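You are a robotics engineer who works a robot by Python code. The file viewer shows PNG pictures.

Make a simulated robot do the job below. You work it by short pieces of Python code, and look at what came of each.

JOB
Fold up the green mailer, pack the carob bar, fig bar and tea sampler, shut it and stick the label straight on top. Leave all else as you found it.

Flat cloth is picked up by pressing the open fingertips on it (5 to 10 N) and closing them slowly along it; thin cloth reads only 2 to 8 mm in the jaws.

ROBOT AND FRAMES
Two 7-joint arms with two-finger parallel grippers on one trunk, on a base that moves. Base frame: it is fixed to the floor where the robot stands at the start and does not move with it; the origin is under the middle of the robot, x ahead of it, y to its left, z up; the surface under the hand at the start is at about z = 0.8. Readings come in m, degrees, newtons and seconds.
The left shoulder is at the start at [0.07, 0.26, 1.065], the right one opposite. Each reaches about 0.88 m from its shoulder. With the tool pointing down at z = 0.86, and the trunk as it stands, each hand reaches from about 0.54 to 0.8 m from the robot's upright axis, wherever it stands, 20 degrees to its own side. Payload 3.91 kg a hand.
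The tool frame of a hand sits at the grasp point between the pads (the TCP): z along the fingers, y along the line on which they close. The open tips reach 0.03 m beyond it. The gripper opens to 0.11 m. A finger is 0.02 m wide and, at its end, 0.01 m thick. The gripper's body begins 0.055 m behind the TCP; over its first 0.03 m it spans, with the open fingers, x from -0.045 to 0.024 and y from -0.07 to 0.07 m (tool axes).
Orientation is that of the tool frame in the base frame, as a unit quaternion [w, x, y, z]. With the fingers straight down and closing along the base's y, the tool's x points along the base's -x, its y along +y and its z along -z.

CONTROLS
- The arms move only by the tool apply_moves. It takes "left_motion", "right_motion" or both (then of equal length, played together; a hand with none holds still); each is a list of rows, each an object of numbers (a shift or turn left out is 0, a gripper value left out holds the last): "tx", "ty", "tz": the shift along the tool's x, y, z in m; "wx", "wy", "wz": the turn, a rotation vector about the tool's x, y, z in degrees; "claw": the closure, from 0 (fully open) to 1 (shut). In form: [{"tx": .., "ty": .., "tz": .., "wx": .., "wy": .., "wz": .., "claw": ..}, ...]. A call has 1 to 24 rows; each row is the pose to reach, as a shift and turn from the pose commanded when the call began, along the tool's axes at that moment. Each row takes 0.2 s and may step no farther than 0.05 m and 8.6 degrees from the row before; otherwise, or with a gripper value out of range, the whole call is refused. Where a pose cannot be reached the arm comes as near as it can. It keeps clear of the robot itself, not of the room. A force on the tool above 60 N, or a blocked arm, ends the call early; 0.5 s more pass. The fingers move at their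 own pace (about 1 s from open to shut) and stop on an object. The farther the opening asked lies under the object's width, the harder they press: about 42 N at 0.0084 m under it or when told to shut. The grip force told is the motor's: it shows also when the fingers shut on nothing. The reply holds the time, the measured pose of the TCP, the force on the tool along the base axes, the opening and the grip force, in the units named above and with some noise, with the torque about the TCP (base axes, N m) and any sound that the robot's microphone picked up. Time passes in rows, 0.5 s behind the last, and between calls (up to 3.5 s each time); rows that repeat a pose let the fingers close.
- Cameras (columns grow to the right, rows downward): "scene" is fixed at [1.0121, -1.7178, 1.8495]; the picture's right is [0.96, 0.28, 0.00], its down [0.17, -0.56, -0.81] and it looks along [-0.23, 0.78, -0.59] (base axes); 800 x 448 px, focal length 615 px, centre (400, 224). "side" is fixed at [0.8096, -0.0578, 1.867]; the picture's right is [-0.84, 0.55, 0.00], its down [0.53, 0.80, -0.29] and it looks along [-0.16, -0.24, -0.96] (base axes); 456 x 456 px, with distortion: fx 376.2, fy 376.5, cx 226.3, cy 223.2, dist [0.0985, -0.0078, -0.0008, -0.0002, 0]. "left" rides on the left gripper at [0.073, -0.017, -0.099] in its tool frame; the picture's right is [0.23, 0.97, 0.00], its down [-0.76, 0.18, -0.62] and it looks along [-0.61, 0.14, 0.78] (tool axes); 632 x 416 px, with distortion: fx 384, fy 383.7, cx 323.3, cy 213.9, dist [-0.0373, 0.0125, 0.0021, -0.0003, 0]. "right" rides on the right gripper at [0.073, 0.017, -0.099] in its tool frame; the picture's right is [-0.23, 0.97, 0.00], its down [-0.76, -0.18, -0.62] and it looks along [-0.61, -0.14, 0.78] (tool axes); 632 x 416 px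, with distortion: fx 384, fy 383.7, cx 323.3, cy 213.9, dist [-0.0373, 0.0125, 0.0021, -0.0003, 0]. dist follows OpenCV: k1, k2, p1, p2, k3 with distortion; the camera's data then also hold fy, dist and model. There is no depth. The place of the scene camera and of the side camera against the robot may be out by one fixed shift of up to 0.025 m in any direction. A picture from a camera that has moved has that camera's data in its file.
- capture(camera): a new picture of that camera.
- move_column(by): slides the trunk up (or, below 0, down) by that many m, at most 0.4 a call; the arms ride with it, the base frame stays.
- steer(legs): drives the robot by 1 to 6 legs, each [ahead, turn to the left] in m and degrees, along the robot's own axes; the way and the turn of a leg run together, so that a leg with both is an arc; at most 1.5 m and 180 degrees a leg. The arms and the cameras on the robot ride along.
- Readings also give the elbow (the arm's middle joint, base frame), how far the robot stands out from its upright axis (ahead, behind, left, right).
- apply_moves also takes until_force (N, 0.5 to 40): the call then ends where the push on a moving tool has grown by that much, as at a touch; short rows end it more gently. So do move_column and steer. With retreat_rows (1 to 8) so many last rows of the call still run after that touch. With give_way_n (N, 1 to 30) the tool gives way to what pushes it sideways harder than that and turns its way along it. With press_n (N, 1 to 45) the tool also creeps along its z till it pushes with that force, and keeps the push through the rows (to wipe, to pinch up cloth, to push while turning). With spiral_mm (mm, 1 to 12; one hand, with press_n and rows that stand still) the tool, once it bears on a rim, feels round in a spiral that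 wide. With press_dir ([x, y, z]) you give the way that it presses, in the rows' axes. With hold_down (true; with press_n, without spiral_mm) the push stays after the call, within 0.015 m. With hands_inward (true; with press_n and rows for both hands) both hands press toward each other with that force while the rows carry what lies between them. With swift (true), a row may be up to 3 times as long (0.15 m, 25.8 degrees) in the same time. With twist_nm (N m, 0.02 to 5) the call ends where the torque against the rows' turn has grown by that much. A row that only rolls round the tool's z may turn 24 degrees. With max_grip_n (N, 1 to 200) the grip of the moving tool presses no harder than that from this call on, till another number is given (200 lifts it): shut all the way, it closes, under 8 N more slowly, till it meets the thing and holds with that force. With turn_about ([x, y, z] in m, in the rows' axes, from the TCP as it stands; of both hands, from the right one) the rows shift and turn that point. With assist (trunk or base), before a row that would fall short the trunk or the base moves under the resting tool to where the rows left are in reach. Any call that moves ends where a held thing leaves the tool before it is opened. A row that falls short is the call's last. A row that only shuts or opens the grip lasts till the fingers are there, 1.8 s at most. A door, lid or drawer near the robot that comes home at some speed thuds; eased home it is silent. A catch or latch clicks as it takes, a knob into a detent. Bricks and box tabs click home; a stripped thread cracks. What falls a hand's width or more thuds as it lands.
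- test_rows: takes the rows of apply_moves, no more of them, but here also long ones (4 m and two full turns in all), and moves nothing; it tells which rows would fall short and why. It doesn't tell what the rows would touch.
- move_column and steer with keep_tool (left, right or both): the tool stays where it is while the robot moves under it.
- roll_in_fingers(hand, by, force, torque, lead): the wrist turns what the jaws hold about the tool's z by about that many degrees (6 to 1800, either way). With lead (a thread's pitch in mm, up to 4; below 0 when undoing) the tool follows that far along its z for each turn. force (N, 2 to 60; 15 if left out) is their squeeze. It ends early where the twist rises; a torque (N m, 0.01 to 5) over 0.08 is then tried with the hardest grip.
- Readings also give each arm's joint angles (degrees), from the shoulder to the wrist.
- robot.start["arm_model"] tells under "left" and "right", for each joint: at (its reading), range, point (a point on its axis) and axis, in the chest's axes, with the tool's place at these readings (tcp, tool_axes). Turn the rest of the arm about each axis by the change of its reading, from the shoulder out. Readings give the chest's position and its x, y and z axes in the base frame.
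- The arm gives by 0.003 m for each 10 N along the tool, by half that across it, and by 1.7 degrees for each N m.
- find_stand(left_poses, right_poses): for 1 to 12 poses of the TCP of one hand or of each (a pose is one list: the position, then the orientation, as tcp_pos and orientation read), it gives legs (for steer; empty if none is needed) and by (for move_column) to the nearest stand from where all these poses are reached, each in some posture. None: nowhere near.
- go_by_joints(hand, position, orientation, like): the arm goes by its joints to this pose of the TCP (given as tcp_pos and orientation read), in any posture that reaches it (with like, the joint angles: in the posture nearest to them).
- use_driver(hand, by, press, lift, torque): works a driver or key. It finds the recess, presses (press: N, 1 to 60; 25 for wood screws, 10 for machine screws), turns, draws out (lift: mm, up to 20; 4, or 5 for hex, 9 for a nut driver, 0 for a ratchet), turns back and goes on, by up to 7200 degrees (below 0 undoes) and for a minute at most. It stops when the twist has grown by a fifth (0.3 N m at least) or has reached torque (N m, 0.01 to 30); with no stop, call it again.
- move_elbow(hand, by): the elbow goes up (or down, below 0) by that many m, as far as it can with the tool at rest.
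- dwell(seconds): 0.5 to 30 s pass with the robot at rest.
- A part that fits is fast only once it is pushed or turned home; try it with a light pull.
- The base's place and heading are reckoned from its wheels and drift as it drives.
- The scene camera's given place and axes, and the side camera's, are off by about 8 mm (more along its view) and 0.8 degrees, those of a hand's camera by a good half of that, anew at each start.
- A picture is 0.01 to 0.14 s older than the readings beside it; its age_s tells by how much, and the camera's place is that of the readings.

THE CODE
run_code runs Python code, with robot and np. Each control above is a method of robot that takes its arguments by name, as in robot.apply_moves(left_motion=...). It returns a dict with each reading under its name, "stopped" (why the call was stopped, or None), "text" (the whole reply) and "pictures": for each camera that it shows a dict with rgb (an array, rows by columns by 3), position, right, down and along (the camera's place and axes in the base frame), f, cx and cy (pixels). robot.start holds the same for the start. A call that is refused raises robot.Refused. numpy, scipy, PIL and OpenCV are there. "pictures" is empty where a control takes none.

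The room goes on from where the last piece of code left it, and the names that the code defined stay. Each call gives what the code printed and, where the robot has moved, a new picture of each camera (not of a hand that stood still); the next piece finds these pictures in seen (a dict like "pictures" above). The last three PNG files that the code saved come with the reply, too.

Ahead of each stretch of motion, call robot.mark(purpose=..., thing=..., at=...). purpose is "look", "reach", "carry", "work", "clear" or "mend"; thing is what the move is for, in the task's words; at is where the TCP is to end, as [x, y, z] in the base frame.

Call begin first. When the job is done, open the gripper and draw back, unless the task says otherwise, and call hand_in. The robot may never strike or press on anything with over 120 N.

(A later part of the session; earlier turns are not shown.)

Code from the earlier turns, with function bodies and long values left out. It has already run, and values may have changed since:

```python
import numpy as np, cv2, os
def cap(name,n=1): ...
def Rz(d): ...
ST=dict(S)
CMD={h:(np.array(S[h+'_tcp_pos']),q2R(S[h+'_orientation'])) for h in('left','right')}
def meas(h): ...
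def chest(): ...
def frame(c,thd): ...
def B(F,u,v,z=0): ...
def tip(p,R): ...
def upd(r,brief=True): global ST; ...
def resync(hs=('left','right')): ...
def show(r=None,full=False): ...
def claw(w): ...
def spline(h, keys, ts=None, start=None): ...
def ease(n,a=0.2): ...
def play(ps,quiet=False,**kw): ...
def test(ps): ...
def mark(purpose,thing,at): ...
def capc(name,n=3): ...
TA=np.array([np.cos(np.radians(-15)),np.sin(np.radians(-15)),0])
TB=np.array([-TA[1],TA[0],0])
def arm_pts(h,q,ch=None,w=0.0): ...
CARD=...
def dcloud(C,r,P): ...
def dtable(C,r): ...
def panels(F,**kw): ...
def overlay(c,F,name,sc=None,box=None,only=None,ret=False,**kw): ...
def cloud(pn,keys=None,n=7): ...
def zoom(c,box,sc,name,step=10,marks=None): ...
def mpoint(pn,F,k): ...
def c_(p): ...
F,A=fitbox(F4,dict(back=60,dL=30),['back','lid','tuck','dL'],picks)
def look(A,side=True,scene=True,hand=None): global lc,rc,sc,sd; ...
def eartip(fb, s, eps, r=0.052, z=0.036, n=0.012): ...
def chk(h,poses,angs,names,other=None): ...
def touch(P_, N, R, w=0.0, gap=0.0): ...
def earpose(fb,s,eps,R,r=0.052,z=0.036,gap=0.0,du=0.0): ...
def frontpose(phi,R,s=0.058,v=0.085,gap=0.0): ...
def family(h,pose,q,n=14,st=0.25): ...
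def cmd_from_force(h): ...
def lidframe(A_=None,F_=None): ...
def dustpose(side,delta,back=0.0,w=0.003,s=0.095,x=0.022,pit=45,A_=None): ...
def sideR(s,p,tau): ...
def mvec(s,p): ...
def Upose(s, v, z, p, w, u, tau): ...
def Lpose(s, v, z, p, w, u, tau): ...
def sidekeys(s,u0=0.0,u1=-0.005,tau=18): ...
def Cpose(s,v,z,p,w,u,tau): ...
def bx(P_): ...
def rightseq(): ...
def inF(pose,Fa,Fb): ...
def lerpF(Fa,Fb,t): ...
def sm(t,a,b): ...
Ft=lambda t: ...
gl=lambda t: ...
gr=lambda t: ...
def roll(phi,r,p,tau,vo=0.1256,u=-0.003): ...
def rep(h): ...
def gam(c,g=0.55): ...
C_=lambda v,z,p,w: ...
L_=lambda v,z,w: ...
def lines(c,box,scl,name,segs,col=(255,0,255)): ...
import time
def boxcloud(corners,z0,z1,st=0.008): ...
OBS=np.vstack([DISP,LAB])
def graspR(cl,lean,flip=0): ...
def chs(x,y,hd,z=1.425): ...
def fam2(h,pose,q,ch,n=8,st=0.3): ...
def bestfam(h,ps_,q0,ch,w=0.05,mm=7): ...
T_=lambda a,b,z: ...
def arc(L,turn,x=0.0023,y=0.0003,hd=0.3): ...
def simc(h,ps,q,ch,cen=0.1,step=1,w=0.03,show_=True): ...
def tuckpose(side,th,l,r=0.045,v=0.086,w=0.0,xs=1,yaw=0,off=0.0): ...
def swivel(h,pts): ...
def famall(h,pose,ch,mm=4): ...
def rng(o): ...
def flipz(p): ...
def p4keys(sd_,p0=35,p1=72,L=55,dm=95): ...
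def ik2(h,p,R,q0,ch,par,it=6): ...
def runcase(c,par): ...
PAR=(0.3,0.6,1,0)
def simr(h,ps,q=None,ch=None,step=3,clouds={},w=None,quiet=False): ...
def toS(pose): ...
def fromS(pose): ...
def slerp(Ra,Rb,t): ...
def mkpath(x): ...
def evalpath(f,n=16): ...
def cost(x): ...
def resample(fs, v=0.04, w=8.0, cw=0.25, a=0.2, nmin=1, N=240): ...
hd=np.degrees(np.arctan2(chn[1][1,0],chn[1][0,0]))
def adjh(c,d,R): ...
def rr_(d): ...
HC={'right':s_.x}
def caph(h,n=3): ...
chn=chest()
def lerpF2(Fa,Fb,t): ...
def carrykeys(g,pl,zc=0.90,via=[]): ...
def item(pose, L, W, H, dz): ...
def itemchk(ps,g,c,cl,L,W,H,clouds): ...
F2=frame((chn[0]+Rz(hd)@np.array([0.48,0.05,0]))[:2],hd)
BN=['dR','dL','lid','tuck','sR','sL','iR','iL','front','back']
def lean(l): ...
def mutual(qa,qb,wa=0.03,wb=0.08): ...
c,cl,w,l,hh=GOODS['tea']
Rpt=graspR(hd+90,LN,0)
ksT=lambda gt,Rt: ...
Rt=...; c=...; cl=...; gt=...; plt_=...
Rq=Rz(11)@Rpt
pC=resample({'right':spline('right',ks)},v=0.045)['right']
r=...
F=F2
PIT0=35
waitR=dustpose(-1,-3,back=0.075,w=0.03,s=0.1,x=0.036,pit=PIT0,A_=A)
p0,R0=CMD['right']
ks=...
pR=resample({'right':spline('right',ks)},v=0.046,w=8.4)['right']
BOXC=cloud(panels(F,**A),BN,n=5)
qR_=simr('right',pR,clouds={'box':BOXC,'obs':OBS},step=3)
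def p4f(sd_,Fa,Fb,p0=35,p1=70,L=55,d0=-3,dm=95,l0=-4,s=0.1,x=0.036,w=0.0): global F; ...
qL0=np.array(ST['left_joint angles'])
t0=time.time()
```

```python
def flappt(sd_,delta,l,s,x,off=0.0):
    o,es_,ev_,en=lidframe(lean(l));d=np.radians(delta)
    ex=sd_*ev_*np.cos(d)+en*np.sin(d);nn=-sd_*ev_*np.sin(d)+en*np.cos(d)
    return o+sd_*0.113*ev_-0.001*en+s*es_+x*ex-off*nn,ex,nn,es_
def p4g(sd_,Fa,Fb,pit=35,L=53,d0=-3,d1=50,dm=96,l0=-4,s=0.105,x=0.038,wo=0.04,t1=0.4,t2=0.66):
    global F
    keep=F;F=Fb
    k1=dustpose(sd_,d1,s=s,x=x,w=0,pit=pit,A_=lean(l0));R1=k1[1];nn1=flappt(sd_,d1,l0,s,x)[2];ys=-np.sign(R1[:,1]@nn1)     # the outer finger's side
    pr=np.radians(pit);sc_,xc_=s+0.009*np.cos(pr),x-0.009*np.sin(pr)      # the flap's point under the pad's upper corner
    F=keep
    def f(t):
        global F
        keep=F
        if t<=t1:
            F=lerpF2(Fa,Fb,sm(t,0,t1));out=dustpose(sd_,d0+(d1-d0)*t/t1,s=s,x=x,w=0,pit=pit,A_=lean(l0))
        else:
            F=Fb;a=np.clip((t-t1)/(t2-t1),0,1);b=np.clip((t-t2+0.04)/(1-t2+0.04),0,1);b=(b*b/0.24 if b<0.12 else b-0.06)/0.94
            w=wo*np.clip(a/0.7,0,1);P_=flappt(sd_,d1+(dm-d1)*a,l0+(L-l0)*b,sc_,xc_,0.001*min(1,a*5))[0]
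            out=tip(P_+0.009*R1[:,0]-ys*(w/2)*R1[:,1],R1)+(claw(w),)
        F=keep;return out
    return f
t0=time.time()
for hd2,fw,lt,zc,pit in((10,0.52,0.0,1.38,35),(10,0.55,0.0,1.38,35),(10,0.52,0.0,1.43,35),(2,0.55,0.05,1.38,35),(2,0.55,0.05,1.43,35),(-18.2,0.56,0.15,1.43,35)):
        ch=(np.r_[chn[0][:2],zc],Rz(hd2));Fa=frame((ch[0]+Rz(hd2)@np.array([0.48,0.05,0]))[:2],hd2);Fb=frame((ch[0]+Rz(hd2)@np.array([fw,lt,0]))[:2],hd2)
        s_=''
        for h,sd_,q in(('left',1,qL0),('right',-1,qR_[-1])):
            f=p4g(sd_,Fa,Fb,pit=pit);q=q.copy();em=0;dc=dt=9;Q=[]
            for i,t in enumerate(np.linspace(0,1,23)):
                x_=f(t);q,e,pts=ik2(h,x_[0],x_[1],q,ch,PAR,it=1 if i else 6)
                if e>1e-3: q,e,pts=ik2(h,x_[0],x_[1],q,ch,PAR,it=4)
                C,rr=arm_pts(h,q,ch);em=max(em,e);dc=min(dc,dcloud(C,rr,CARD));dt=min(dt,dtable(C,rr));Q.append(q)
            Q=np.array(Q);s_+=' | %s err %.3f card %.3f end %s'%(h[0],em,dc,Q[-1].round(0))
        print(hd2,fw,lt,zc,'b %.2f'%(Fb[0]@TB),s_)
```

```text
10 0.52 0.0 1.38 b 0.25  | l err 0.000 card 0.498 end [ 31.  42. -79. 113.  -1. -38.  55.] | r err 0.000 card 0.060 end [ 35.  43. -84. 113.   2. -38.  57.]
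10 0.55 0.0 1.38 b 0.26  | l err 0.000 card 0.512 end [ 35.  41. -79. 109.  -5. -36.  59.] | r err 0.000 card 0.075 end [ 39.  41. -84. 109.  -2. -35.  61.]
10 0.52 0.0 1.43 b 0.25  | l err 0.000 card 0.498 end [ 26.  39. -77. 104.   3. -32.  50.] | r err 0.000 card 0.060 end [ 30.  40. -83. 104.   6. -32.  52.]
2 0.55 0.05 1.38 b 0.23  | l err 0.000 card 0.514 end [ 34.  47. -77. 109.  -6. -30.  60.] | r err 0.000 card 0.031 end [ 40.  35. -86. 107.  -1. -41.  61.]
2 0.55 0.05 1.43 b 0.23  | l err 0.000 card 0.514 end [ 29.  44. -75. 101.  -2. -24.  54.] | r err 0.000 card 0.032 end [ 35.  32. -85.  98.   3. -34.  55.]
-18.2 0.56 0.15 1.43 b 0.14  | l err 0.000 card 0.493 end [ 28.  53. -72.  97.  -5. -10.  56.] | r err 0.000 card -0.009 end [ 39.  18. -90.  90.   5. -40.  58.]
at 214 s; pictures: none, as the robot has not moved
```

```python
F=F2
waitR=dustpose(-1,-3,back=0.06,w=0.03,s=0.105,x=0.038,pit=35,A_=A)
ks=[tip(B(F,0.002,0.035,0.07),R0)+(claw(0.096),),tip(B(F,-0.005,-0.02,0.115),slerp(R0,waitR[1],0.12))+(claw(0.08),),tip(B(F,0.018,-0.165,0.175),slerp(R0,waitR[1],0.6))+(claw(0.04),),tip(B(F,0.06,-0.212,0.212),slerp(R0,waitR[1],0.92))+(claw(0.03),),waitR]
pR=resample({'right':spline('right',ks)},v=0.046,w=8.4)['right']
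qR_=simr('right',pR,clouds={'box':BOXC,'obs':OBS},quiet=True);r=test({'right':pR})
if 'every row' in r['text']:
    mark('reach','green mailer: right dust flap',waitR[0]);r=play({'right':pR})
    sd=capc('side',4);sc=capc('scene',4);overlay(sd,F,'a.png',**A)
    rc=caph('right');overlay(rc,F,'c.png',box=(160,0,500,300),sc=3,**A)
    lc=cap('left',3);overlay(lc,F,'b.png',box=(160,0,500,300),sc=3,**A)
```

```text
right min {'card': 0.067, 'table': 0.034, 'box': 0.016, 'obs': 0.142, 'err': 0.0}
every row is in reach
t 218.1 stopped: None
right joints allow a turn about the tool's z of: [150.0, -250.0]
left tip [0.8674 0.0291 1.019 ] err [ 1.3 -1.9 -0.5] 0.1 F [-0.3, -0.1, -0.3] T [0.04, -0.01, -0.01] open 0.03 0.2 q [75, 44, -98, 64, -49, 51, 28] elb [0.7303, 0.3262, 1.3032]
right tip [ 0.7386 -0.3603  1.0163] err [-1.1 -0.9  0.6] 0.2 F [-0.5, -0.1, 0.1] T [-0.01, -0.01, -0.02] open 0.032 0.1 q [73, 38, -95, 72, -41, 40, 42] elb [0.4476, -0.5943, 1.2837]
at 218 s; pictures: scene, right, side, a.png, c.png, b.png
```

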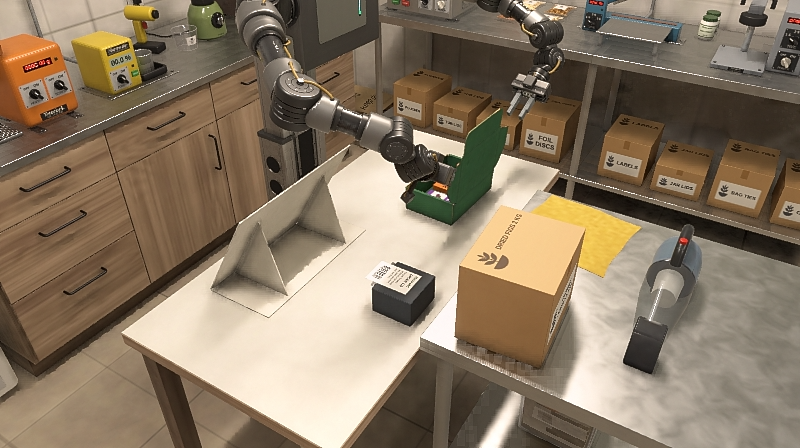

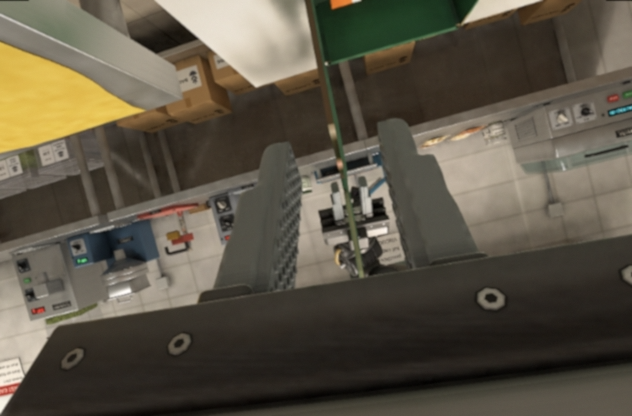

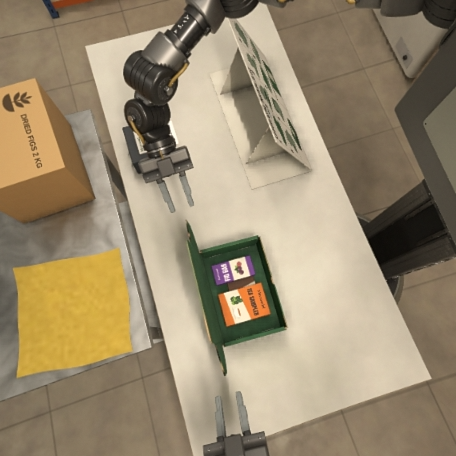

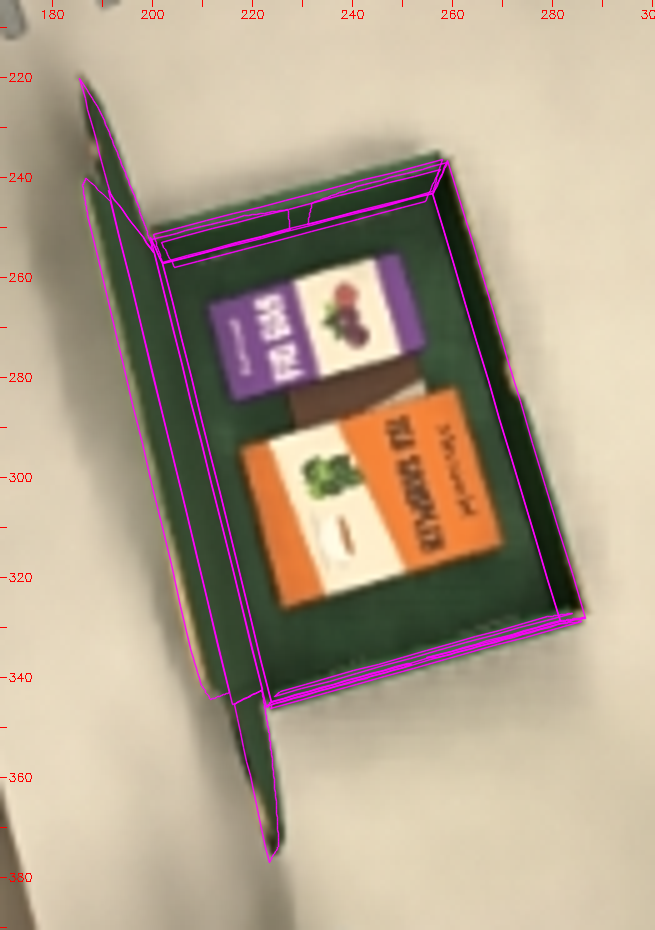

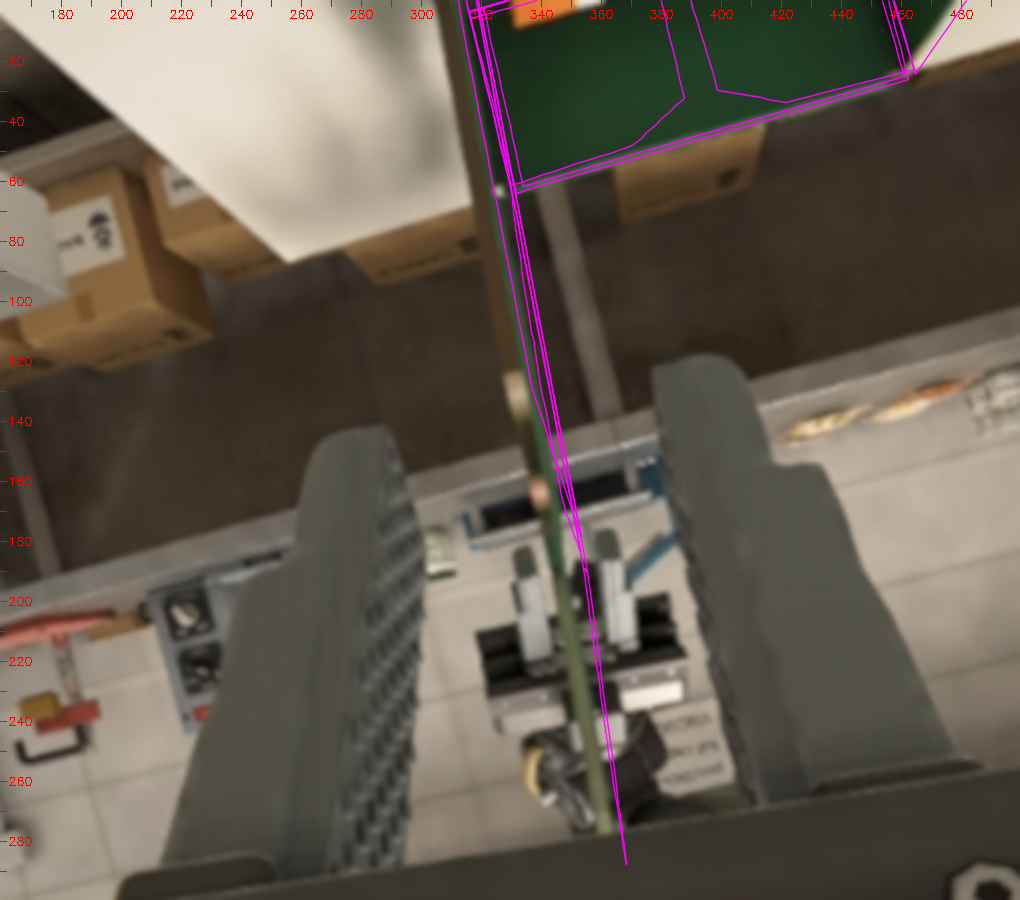

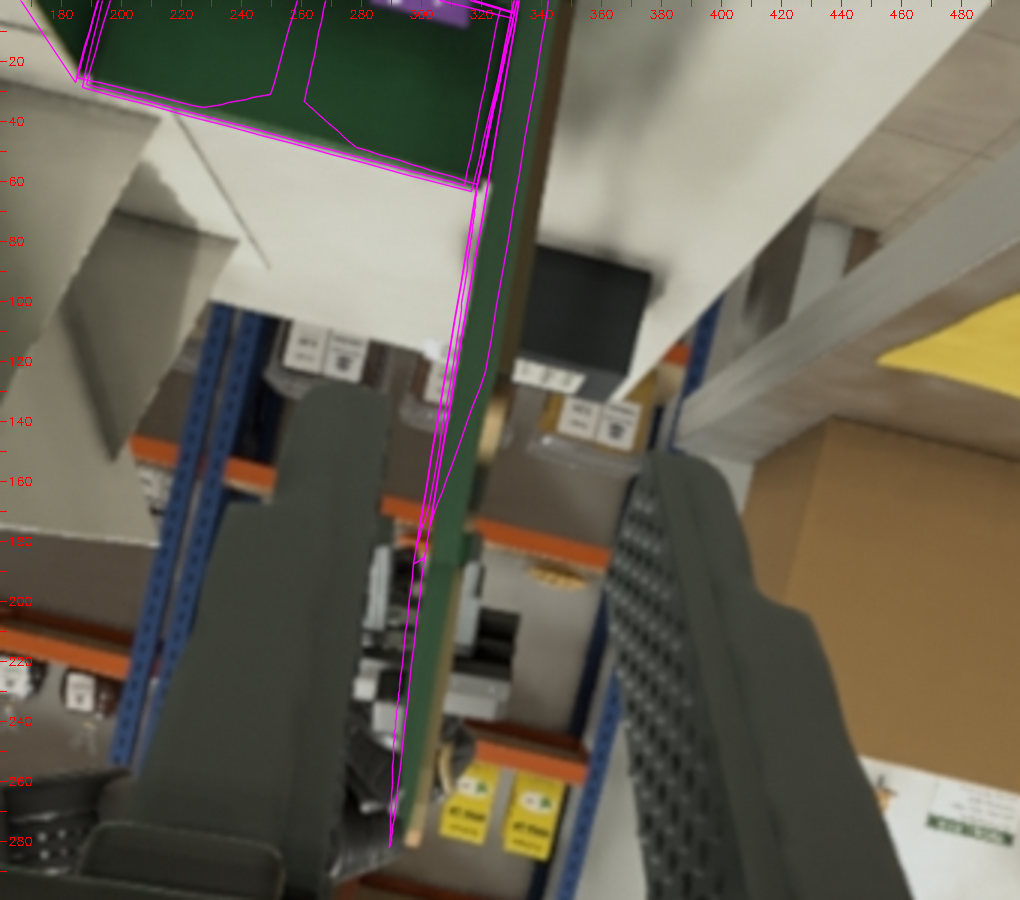

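```python
A.update(lid=-3.5,dL=-1,dR=-1,tuck=-3);LAM0=A['back']+A['lid']-90;print(LAM0)
resync()
ps={}
for h,sd_,b0 in(('left',1,0.075),('right',-1,0.06)):
    ps[h]=[dustpose(sd_,-1,back=b0*(1-t),w=0.03-0.008*t,s=0.105,x=0.038,pit=35,A_=A) for t in ease(5,0.35)]
    ps[h]+=[ps[h][-1][:2]+(1.0,)]*3
mark('reach','green mailer: dust flaps',ps['left'][-1][0])
r=play(ps)
rep('left');rep('right')
sd=capc('side',3);overlay(sd,F,'a.png',**A)
```

```text
-5.0
t 221.7 stopped: None
left joints allow a turn about the tool's z of: [250.0, -160.0] | right joints allow a turn about the tool's z of: [150.0, -250.0]
left tip [ 0.8451 -0.0232  0.9824] err [0.  1.2 1. ] 0.0 F [0.5, -0.6, -0.9] T [-0.02, -0.05, 0.0] open 0.0025 15.2 q [69, 40, -92, 66, -46, 43, 34] elb [0.7298, 0.3068, 1.2657]
right tip [ 0.7529 -0.3105  0.9824] err [2.  0.9 1. ] 0.1 F [0.5, 0.7, -0.3] T [0.0, -0.03, -0.03] open 0.0024 18.4 q [68, 32, -93, 71, -38, 34, 45] elb [0.4627, -0.5701, 1.257]
left tipbox [0.0924 0.1522 0.1794] F [ 0.7 -0.4 -0.9] w 0.0025 15.2
right tipbox [ 0.0944 -0.1495  0.1794] F [ 0.3  0.8 -0.3] w 0.0024 18.4
at 222 s; pictures: scene, right, left, side, a.png
```

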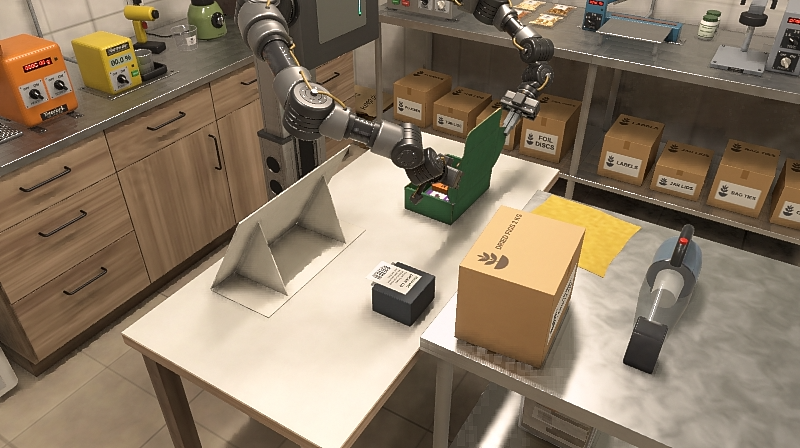

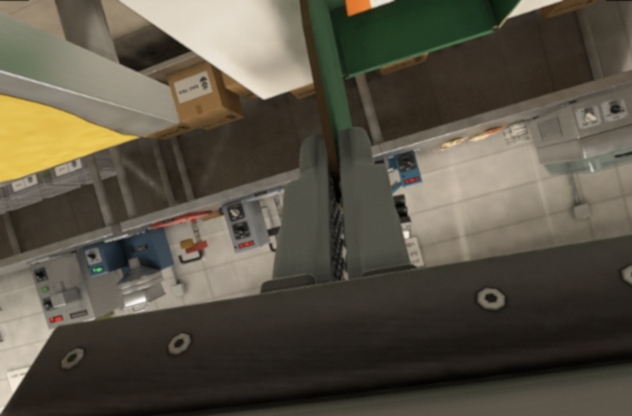

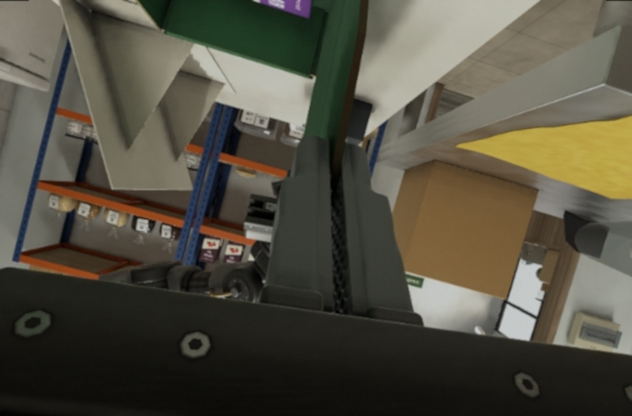

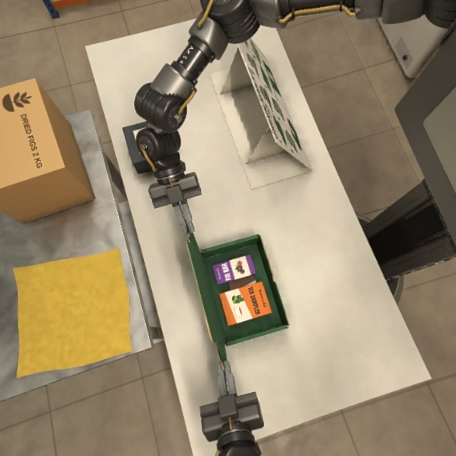

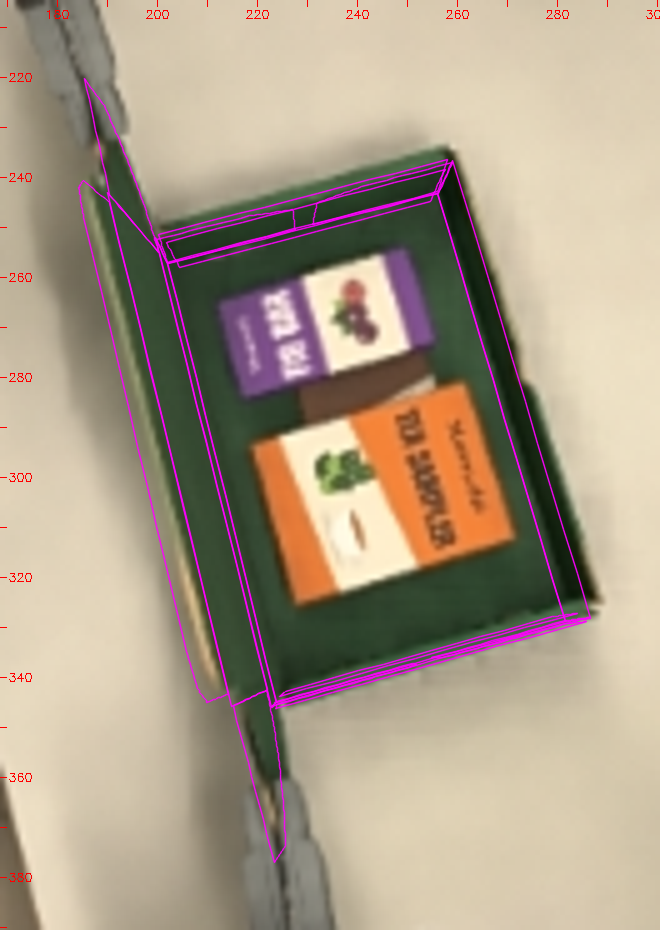

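```python
def hdg(): c_=chest();return np.degrees(np.arctan2(c_[1][1,0],c_[1][0,0]))
off={h:(meas(h)[0]-CMD[h][0]) for h in CMD}
mb={h:meas(h) for h in CMD};h0=hdg();chb=chest()
piv=np.r_[chb[0][:2],0];mark('carry','green mailer',piv+Rz(30)@(CMD['left'][0]-piv))
r=upd(robot.steer(legs=[[0,30]]));show(r);print([l for l in r['text'].split('\n') if l.startswith(('robot','chest','heard'))])
h1=hdg();Rr=Rz(h1-h0);cha=chest()
tr=np.r_[cha[0][:2],0]-Rr@np.r_[chb[0][:2],0]
F=(Rr@F[0]+tr,Rr@F[1])
for h in CMD: CMD[h]=(Rr@CMD[h][0]+tr,Rr@CMD[h][1]);print(h,(meas(h)[0]-CMD[h][0]).round(4))
rep('left');rep('right');print(F[0],h1)
look(A)
```

```text
t 223.7 stopped: None
left tip [0.7581 0.275  0.9831] err [-99.5 301.1   1.8] 29.8 F [0.6, 2.3, 0.2] T [0.05, 0.03, 0.05] open 0.0025 14.9 q [69, 40, -92, 66, -46, 42, 34] elb [0.4914, 0.5071, 1.2655]
right tip [ 0.8203 -0.0201  0.9815] err [ 82.1 291.4  -0. ] 29.6 F [0.1, -0.7, 1.5] T [-0.04, -0.02, 0.0] open 0.0024 18.5 q [68, 32, -93, 71, -38, 34, 45] elb [0.6969, -0.3909, 1.2536]
['robot x, y, heading: [0.2392, -0.0346, 11.6]', 'chest position: [0.2392, -0.0363, 1.3805]', 'chest axes: [[0.98, 0.1992, -0.0003], [-0.1992, 0.98, 0.0004], [0.0004, -0.0003, 1.0]]']
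left [-0.0015  0.0018  0.0018]
right [ 0.0005  0.0026 -0.    ]
left tipbox [0.0916 0.1531 0.1801] F [1.  2.1 0.2] w 0.0025 14.9
right tipbox [ 0.0938 -0.1485  0.1785] F [-0.  -0.7  1.5] w 0.0024 18.5
[0.6988 0.1067 0.803 ] 11.489711549890368
at 224 s; pictures: scene, right, left, side, a.png, b.png
```

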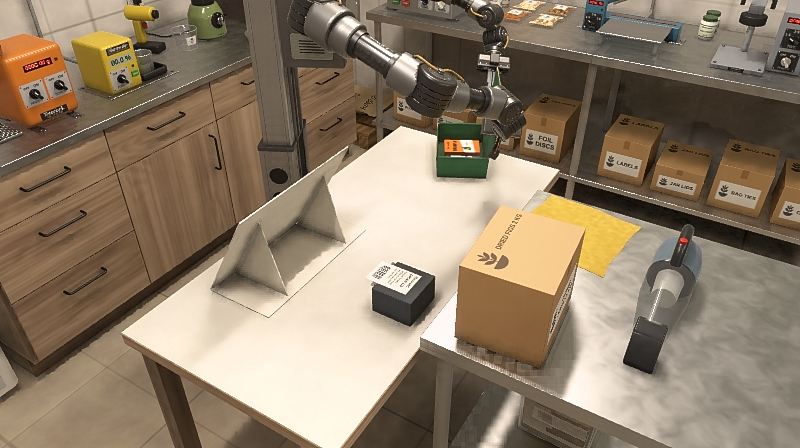

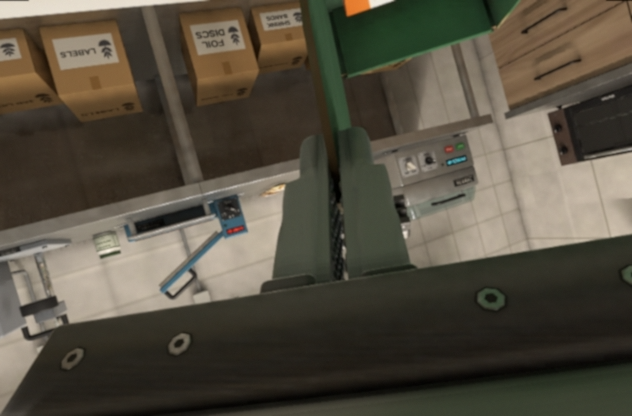

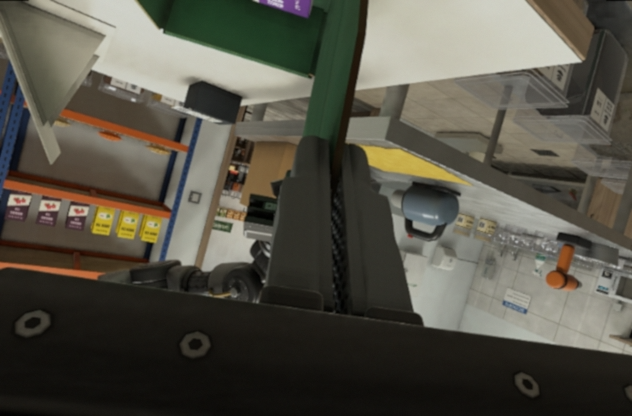

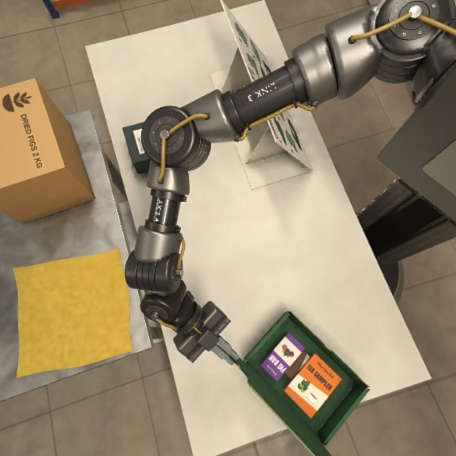

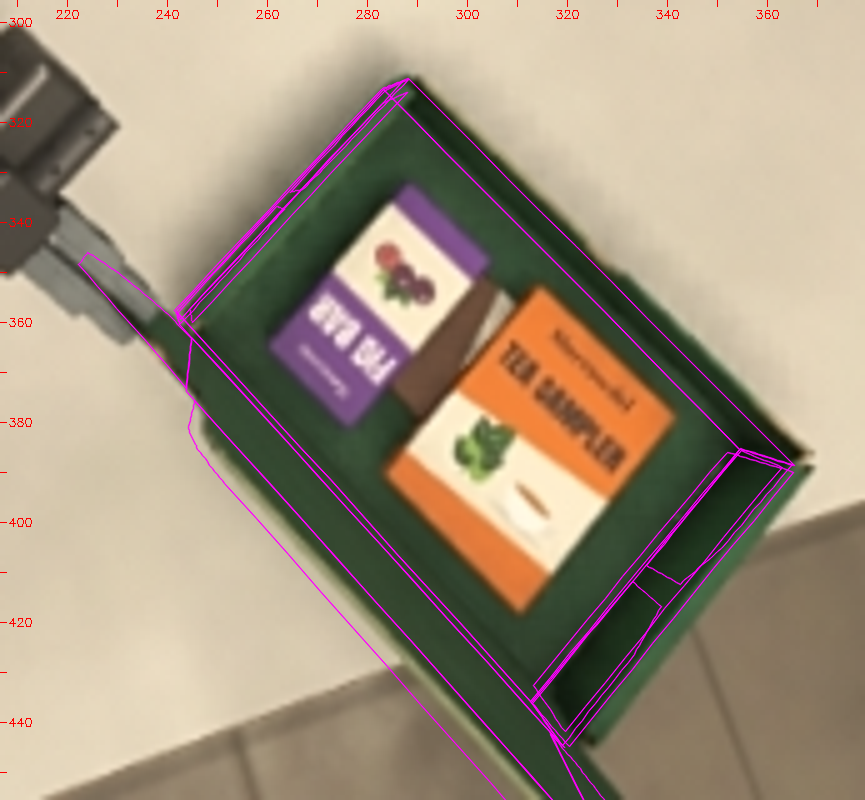

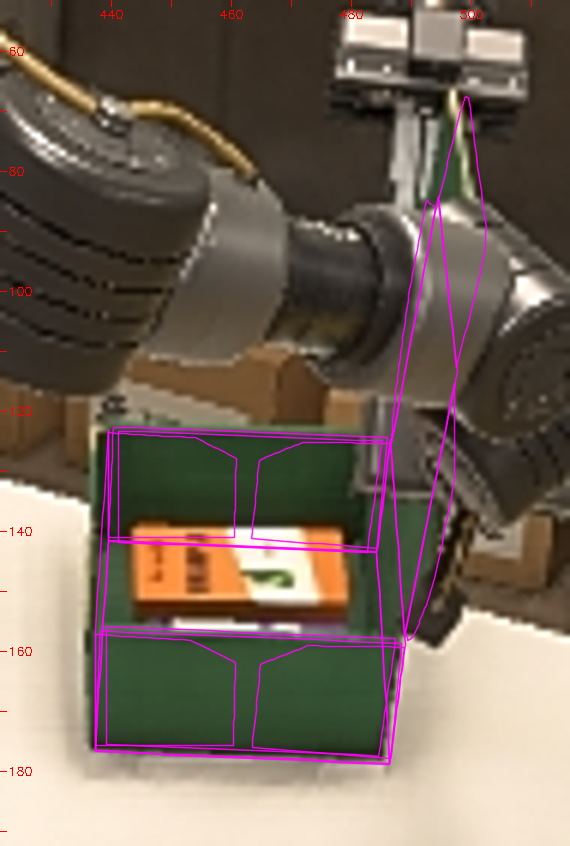

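```python
chn=chest();hd=hdg();F3a=(F[0].copy(),F[1].copy())
F3=frame((chn[0]+Rz(hd)@np.array([0.55,-0.035,0]))[:2],hd);print(F3[0],F3[0]@TA,F3[0]@TB,(panels(F3,**A)['base']@TB).max())
KW=dict(pit=35,L=54,d0=-1,d1=50,dm=97,l0=-5,s=0.105,x=0.038,wo=0.04,t1=0.4,t2=0.66)
G={h:p4g(sd_,F3a,F3,**KW) for h,sd_ in(('left',1),('right',-1))}
print([np.abs(G[h](0)[0]-CMD[h][0]).max() for h in G])
P1=resample({h:(lambda t,g=g:g(0.4*t)) for h,g in G.items()},v=0.022,w=6,a=0.25)
P2={h:[g(0.4+0.22*t) for t in np.linspace(0,1,8)[1:]] for h,g in G.items()}
print(len(P1['left']),[round(0.11*(1-k[2]),3) for k in P2['left']])
P3={h:[g(0.62+0.38*t) for t in ease(9,0.25)] for h,g in G.items()}
al={h:P1[h]+P2[h]+P3[h] for h in G}
a=simr('left',al['left'],step=5);b=simr('right',al['right'],step=5);print(min(mutual(a,b,0.04,0.04)))
r=test(al)
F=F3
for t in(0.4,0.5,0.58,0.66,0.75,0.85,0.93,1.0):
    a_=np.clip((t-0.4)/0.26,0,1);b_=np.clip((t-0.62)/0.38,0,1);b_=(b_*b_/0.24 if b_<0.12 else b_-0.06)/0.94
    chk('left',[G['left'](t)],[{'dL':round(50+47*a_),'lid':round(-5+59*b_+90-A['back'],1)}],['dL','lid','tuck','front','sL'])
F=F3a
```

```text
[0.7851 0.039  0.803 ] 0.7483138460062085 0.24084130937297799 0.38526853583981224
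[np.float64(0.0), np.float64(6.938893903907228e-18)]
11 [np.float64(0.007), np.float64(0.014), np.float64(0.021), np.float64(0.028), np.float64(0.035), np.float64(0.04), np.float64(0.04)]
   left 0 [ 67.  41. -90.  68. -45.  40.  36.] 0.0000 [0.49 0.51 1.26] card 0.695 table 0.190
   left 5 [ 56.  44. -77.  90. -32.   4.  62.] 0.0000 [0.45 0.52 1.22] card 0.643 table 0.181
   left 10 [ 52.  38. -75.  99. -25. -29.  76.] 0.0000 [0.46 0.49 1.19] card 0.578 table 0.180
   left 15 [ 51.  36. -75. 102. -25. -34.  77.] 0.0000 [0.47 0.48 1.18] card 0.546 table 0.180
   left 20 [ 48.  35. -77. 107. -22. -38.  76.] 0.0000 [0.46 0.47 1.17] card 0.518 table 0.171
   left 25 [ 38.  36. -81. 108.  -6. -40.  62.] 0.0000 [0.41 0.47 1.13] card 0.491 table 0.111
   left 26 [ 37.  36. -81. 108.  -5. -39.  61.] 0.0000 [0.41 0.47 1.13] card 0.491 table 0.106
left min {'card': 0.491, 'table': 0.106, 'err': 0.0}
   right 0 [ 67.  34. -91.  74. -38.  31.  46.] 0.0000 [ 0.7  -0.4   1.25] card 0.197 table 0.171
   right 5 [ 59.  44. -82.  90. -28.   5.  64.] 0.0000 [ 0.65 -0.46  1.23] card 0.178 table 0.178
   right 10 [ 54.  47. -79. 100. -22. -20.  76.] 0.0000 [ 0.64 -0.48  1.22] card 0.165 table 0.180
   right 15 [ 53.  45. -80. 104. -21. -26.  77.] 0.0000 [ 0.64 -0.47  1.21] card 0.160 table 0.180
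   right 20 [ 50.  45. -81. 108. -18. -30.  76.] 0.0000 [ 0.63 -0.48  1.2 ] card 0.146 table 0.171
   right 25 [ 40.  46. -84. 110.  -4. -32.  64.] 0.0000 [ 0.59 -0.49  1.16] card 0.096 table 0.111
   right 26 [ 39.  46. -84. 109.  -3. -31.  63.] 0.0000 [ 0.59 -0.49  1.16] card 0.093 table 0.106
right min {'card': 0.093, 'table': 0.106, 'err': 0.0}
0.15
every row is in reach
{'dL': 50, 'lid': np.float64(-3.5)} {'dL': -0.005, 'lid': 0.036, 'tuck': 0.057, 'front': 0.149, 'sL': 0.104} table 0.180
{'dL': 68, 'lid': np.float64(-3.5)} {'dL': 0.002, 'lid': 0.035, 'tuck': 0.056, 'front': 0.139, 'sL': 0.104} table 0.180
{'dL': 83, 'lid': np.float64(-3.5)} {'dL': 0.004, 'lid': 0.033, 'tuck': 0.055, 'front': 0.131, 'sL': 0.104} table 0.180
{'dL': 97, 'lid': np.float64(-0.6)} {'dL': 0.005, 'lid': 0.031, 'tuck': 0.052, 'front': 0.126, 'sL': 0.102} table 0.179
{'dL': 97, 'lid': np.float64(14.2)} {'dL': 0.005, 'lid': 0.031, 'tuck': 0.049, 'front': 0.117, 'sL': 0.091} table 0.168
{'dL': 97, 'lid': np.float64(30.7)} {'dL': 0.005, 'lid': 0.031, 'tuck': 0.041, 'front': 0.086, 'sL': 0.071} table 0.148
{'dL': 97, 'lid': np.float64(43.9)} {'dL': 0.005, 'lid': 0.031, 'tuck': 0.023, 'front': 0.06, 'sL': 0.05} table 0.127
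{'dL': 97, 'lid': np.float64(55.5)} {'dL': 0.006, 'lid': 0.028, 'tuck': 0.01, 'front': 0.036, 'sL': 0.029} table 0.106
at 224 s; pictures: scene, side
```

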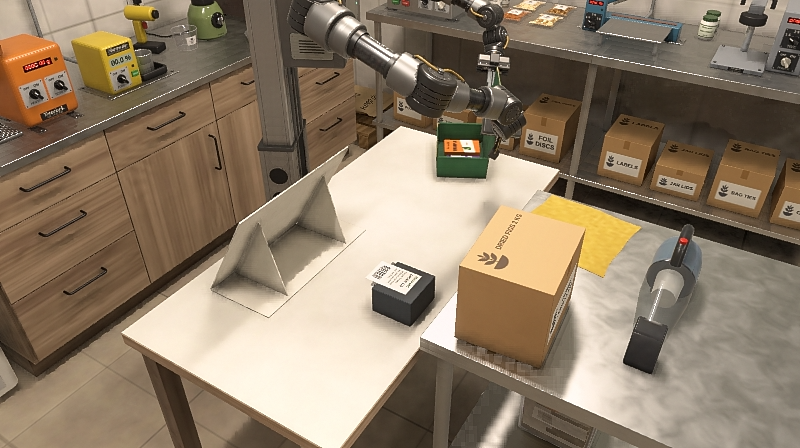

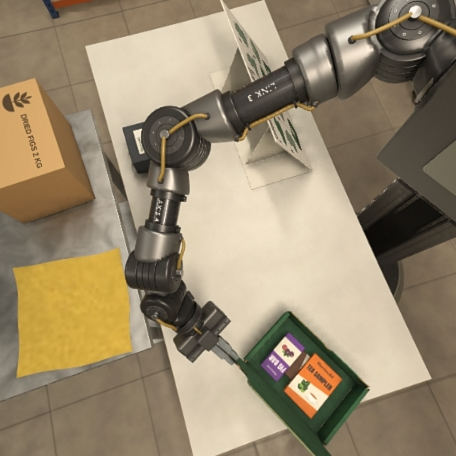

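```python
S_,X_,PIT=0.105,0.038,35;D1=62
def ph1(sd_):
    def f(t):
        global F
        keep=F;F=lerpF2(F3a,F3,t);out=dustpose(sd_,-1+(D1+1)*t,s=S_,x=X_,w=0,pit=PIT,A_=lean(-5));F=keep;return out
    return f
F=F3
def ph2(sd_,delta,l,w,yb,off=0.001):
    R1=dustpose(sd_,D1,s=S_,x=X_,w=0,pit=PIT,A_=lean(-5))[1];nn1=flappt(sd_,D1,-5,S_,X_)[2];ys=-np.sign(R1[:,1]@nn1)
    pr=np.radians(PIT);R2=Rz(-sd_*yb)@R1
    P_=flappt(sd_,delta,l,S_+0.009*np.cos(pr),X_-0.009*np.sin(pr),off)[0]
    return tip(P_+0.009*R2[:,0]-ys*(w/2)*R2[:,1],R2)+(claw(w),)
SD={'left':1,'right':-1}
P1=resample({h:ph1(sd_) for h,sd_ in SD.items()},v=0.022,w=6,a=0.25)
P2={h:[P1[h][-1][:2]+(claw(0.009),)]+[ph2(sd_,d,-5,w,yb) for d,w,yb in((62,0.016,0),(67,0.023,1),(74,0.030,2.5),(81,0.036,4),(88,0.04,5.5),(94,0.04,7),(97,0.04,8))] for h,sd_ in SD.items()}
al={h:P1[h]+P2[h] for h in SD};print(len(al['left']))
r=test(al)
if 'every row' in r['text']:
    mark('work','green mailer: fold in the dust flaps',al['left'][-1][0])
    r=play(al);rep('left');rep('right')
    A.update(dL=95,dR=95)
    sd=capc('side',3);overlay(sd,F,'a.png',**A)
    rc=caph('right');overlay(rc,F,'c.png',box=(0,0,632,416),sc=2,**A)
    lc=cap('left',3);overlay(lc,F,'b.png',box=(0,0,632,416),sc=2,**A)
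```

```text
21
every row is in reach
t 228.6 stopped: None
left joints allow a turn about the tool's z of: [290.0, -140.0] | right joints allow a turn about the tool's z of: [100.0, -270.0]
left tip [0.8067 0.1453 0.986 ] err [-1.9  2.5  0.5] 0.6 F [-1.3, 3.1, 1.1] T [0.06, 0.01, 0.07] open 0.0403 0.3 q [51, 33, -76, 104, -25, -42, 80] elb [0.4779, 0.4616, 1.1734]
right tip [ 0.849  -0.0476  0.9836] err [ 1.8 -0.2 -1.9] 0.4 F [0.4, -3.9, -0.5] T [-0.06, -0.06, -0.13] open 0.0405 1.2 q [53, 42, -80, 105, -22, -34, 80] elb [0.6445, -0.4555, 1.2039]
left tipbox [0.0423 0.1    0.183 ] F [-0.7  3.3  1.1] w 0.0403 0.3
right tipbox [ 0.0453 -0.0976  0.1806] F [-0.4 -3.9 -0.5] w 0.0405 1.2
at 229 s; pictures: scene, right, left, side, a.png, c.png, b.png
```

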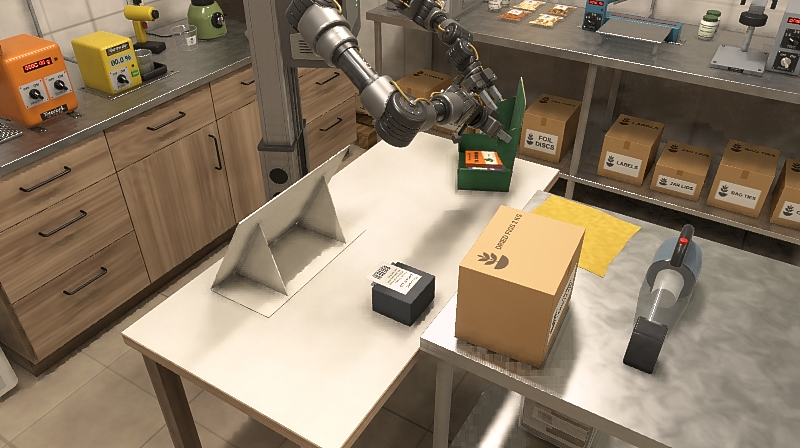

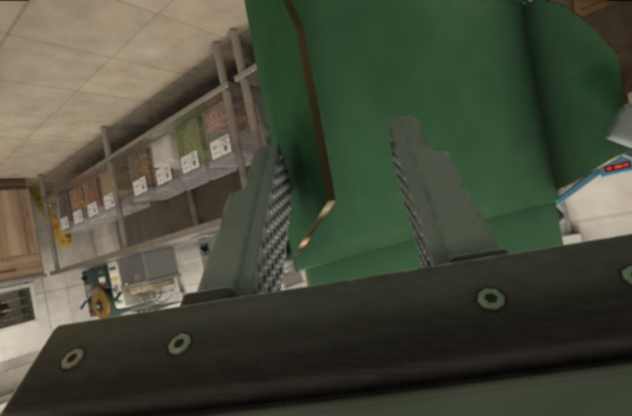

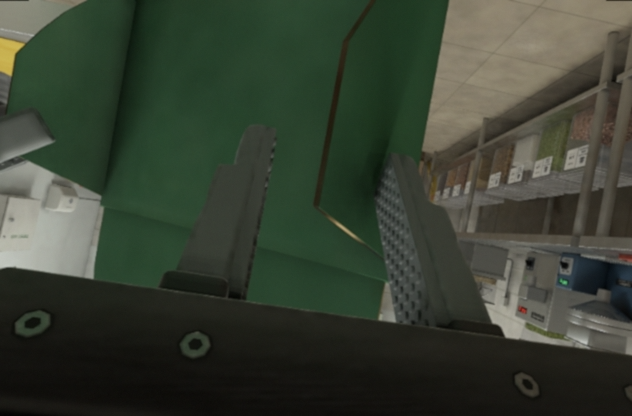

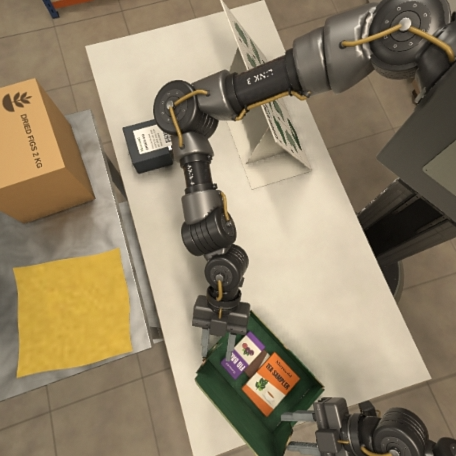

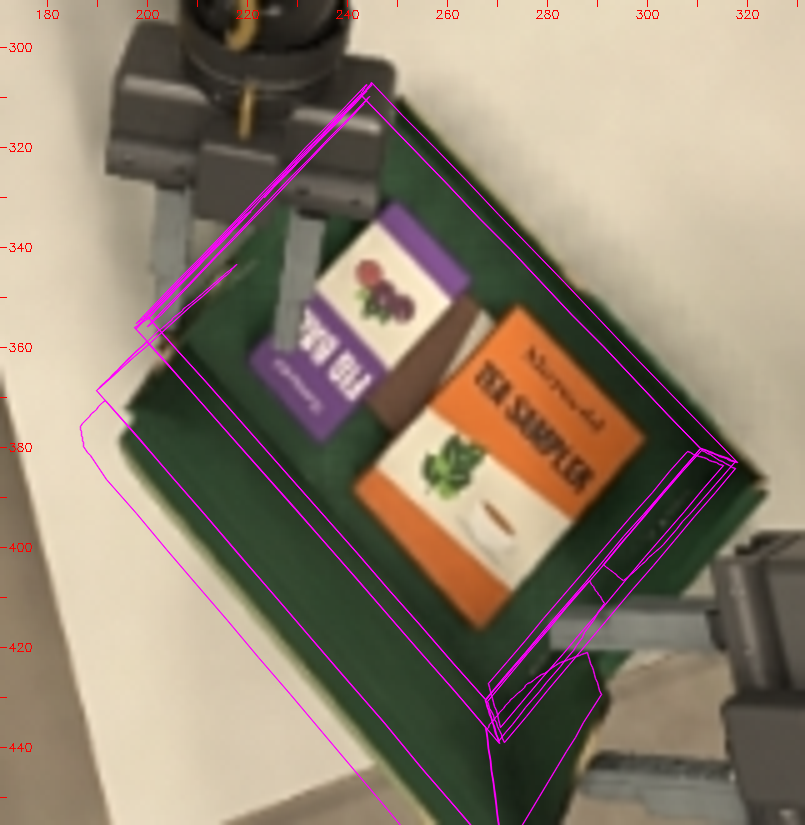

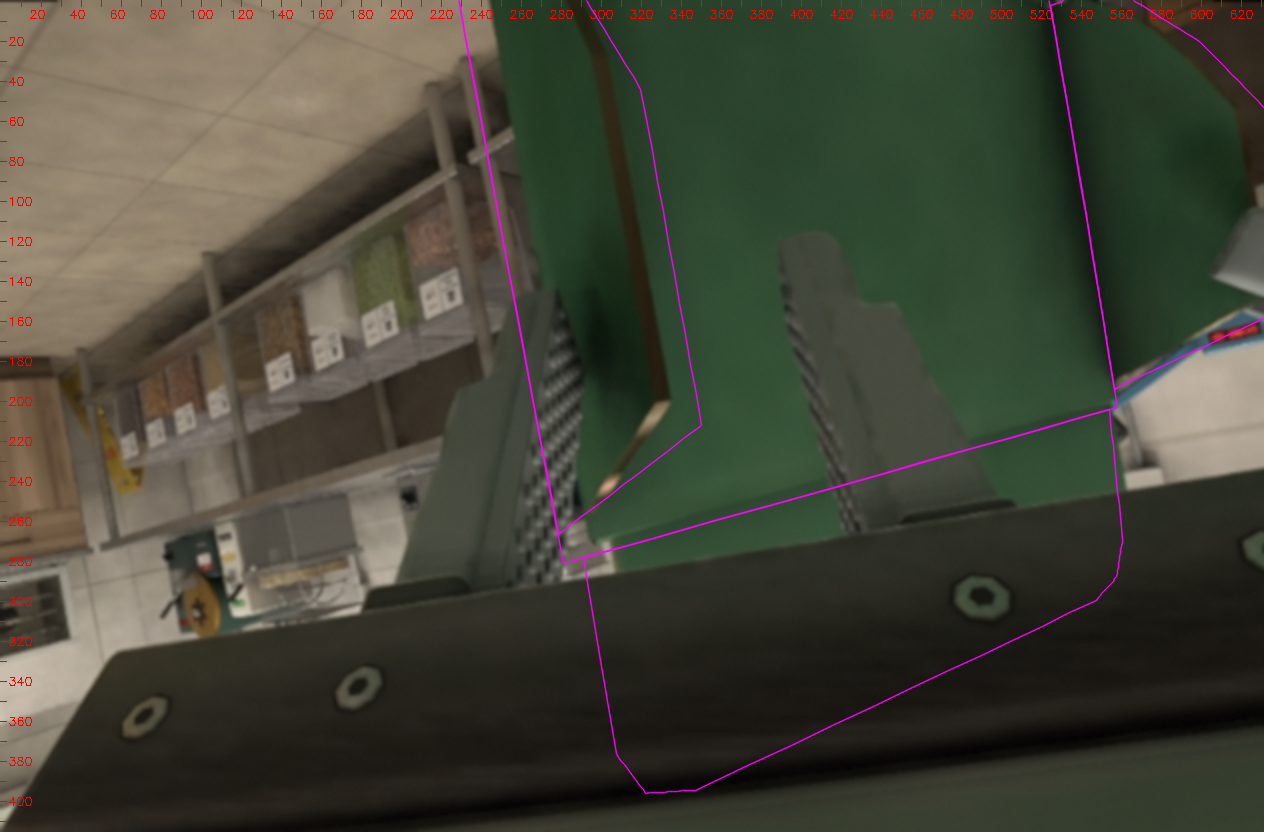

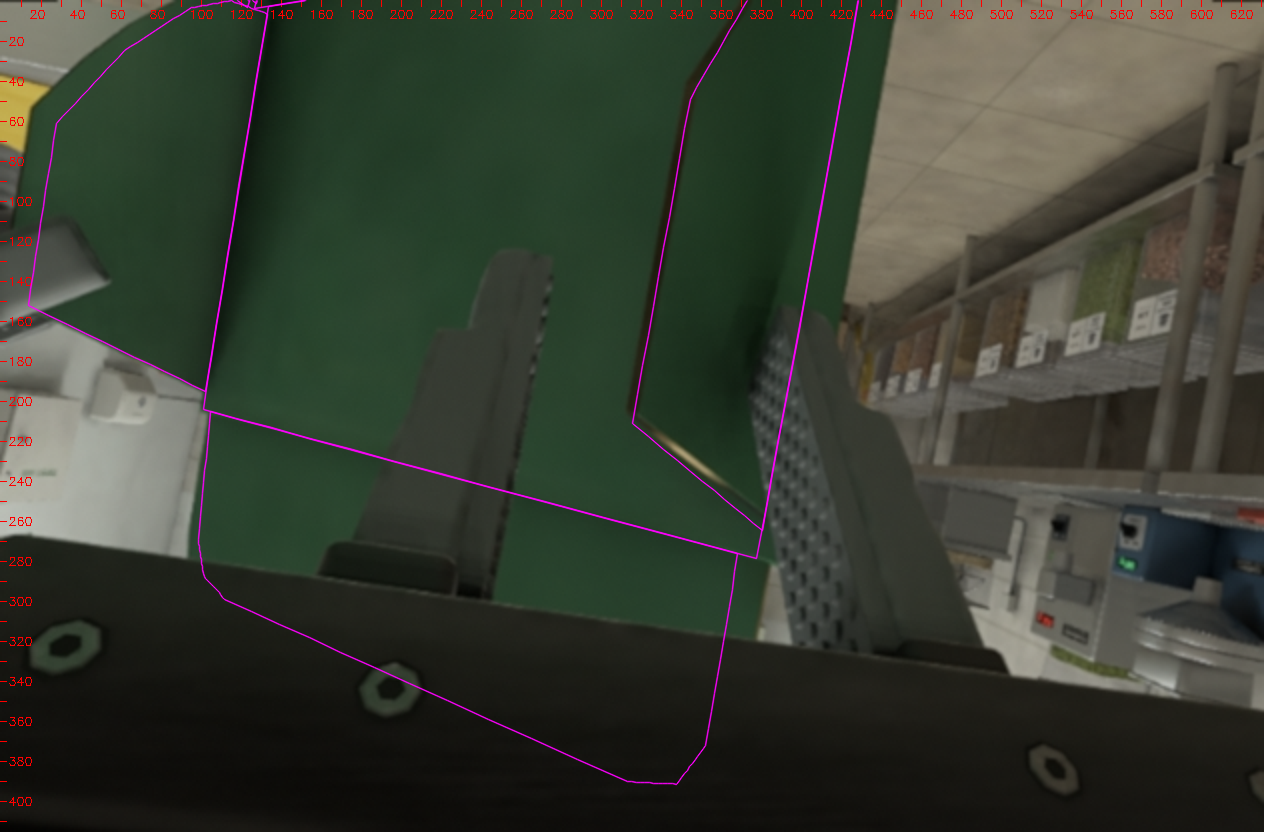

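```python
import inspect
print(HC)
rc=caph('right');lc=cap('left',3);sd=capc('side');sc=capc('scene')
overlay(rc,F,'a.png',box=(0,0,632,416),sc=2,**A)
overlay(lc,F,'b.png',box=(0,0,632,416),sc=2,**A)
overlay(sd,F,'c.png',**A)
```

```text
{'right': array([-0.0015, -0.0051, -0.0006, -0.0002, -0.0021,  0.0029])}
at 229 s; pictures: a.png, b.png, c.png
```

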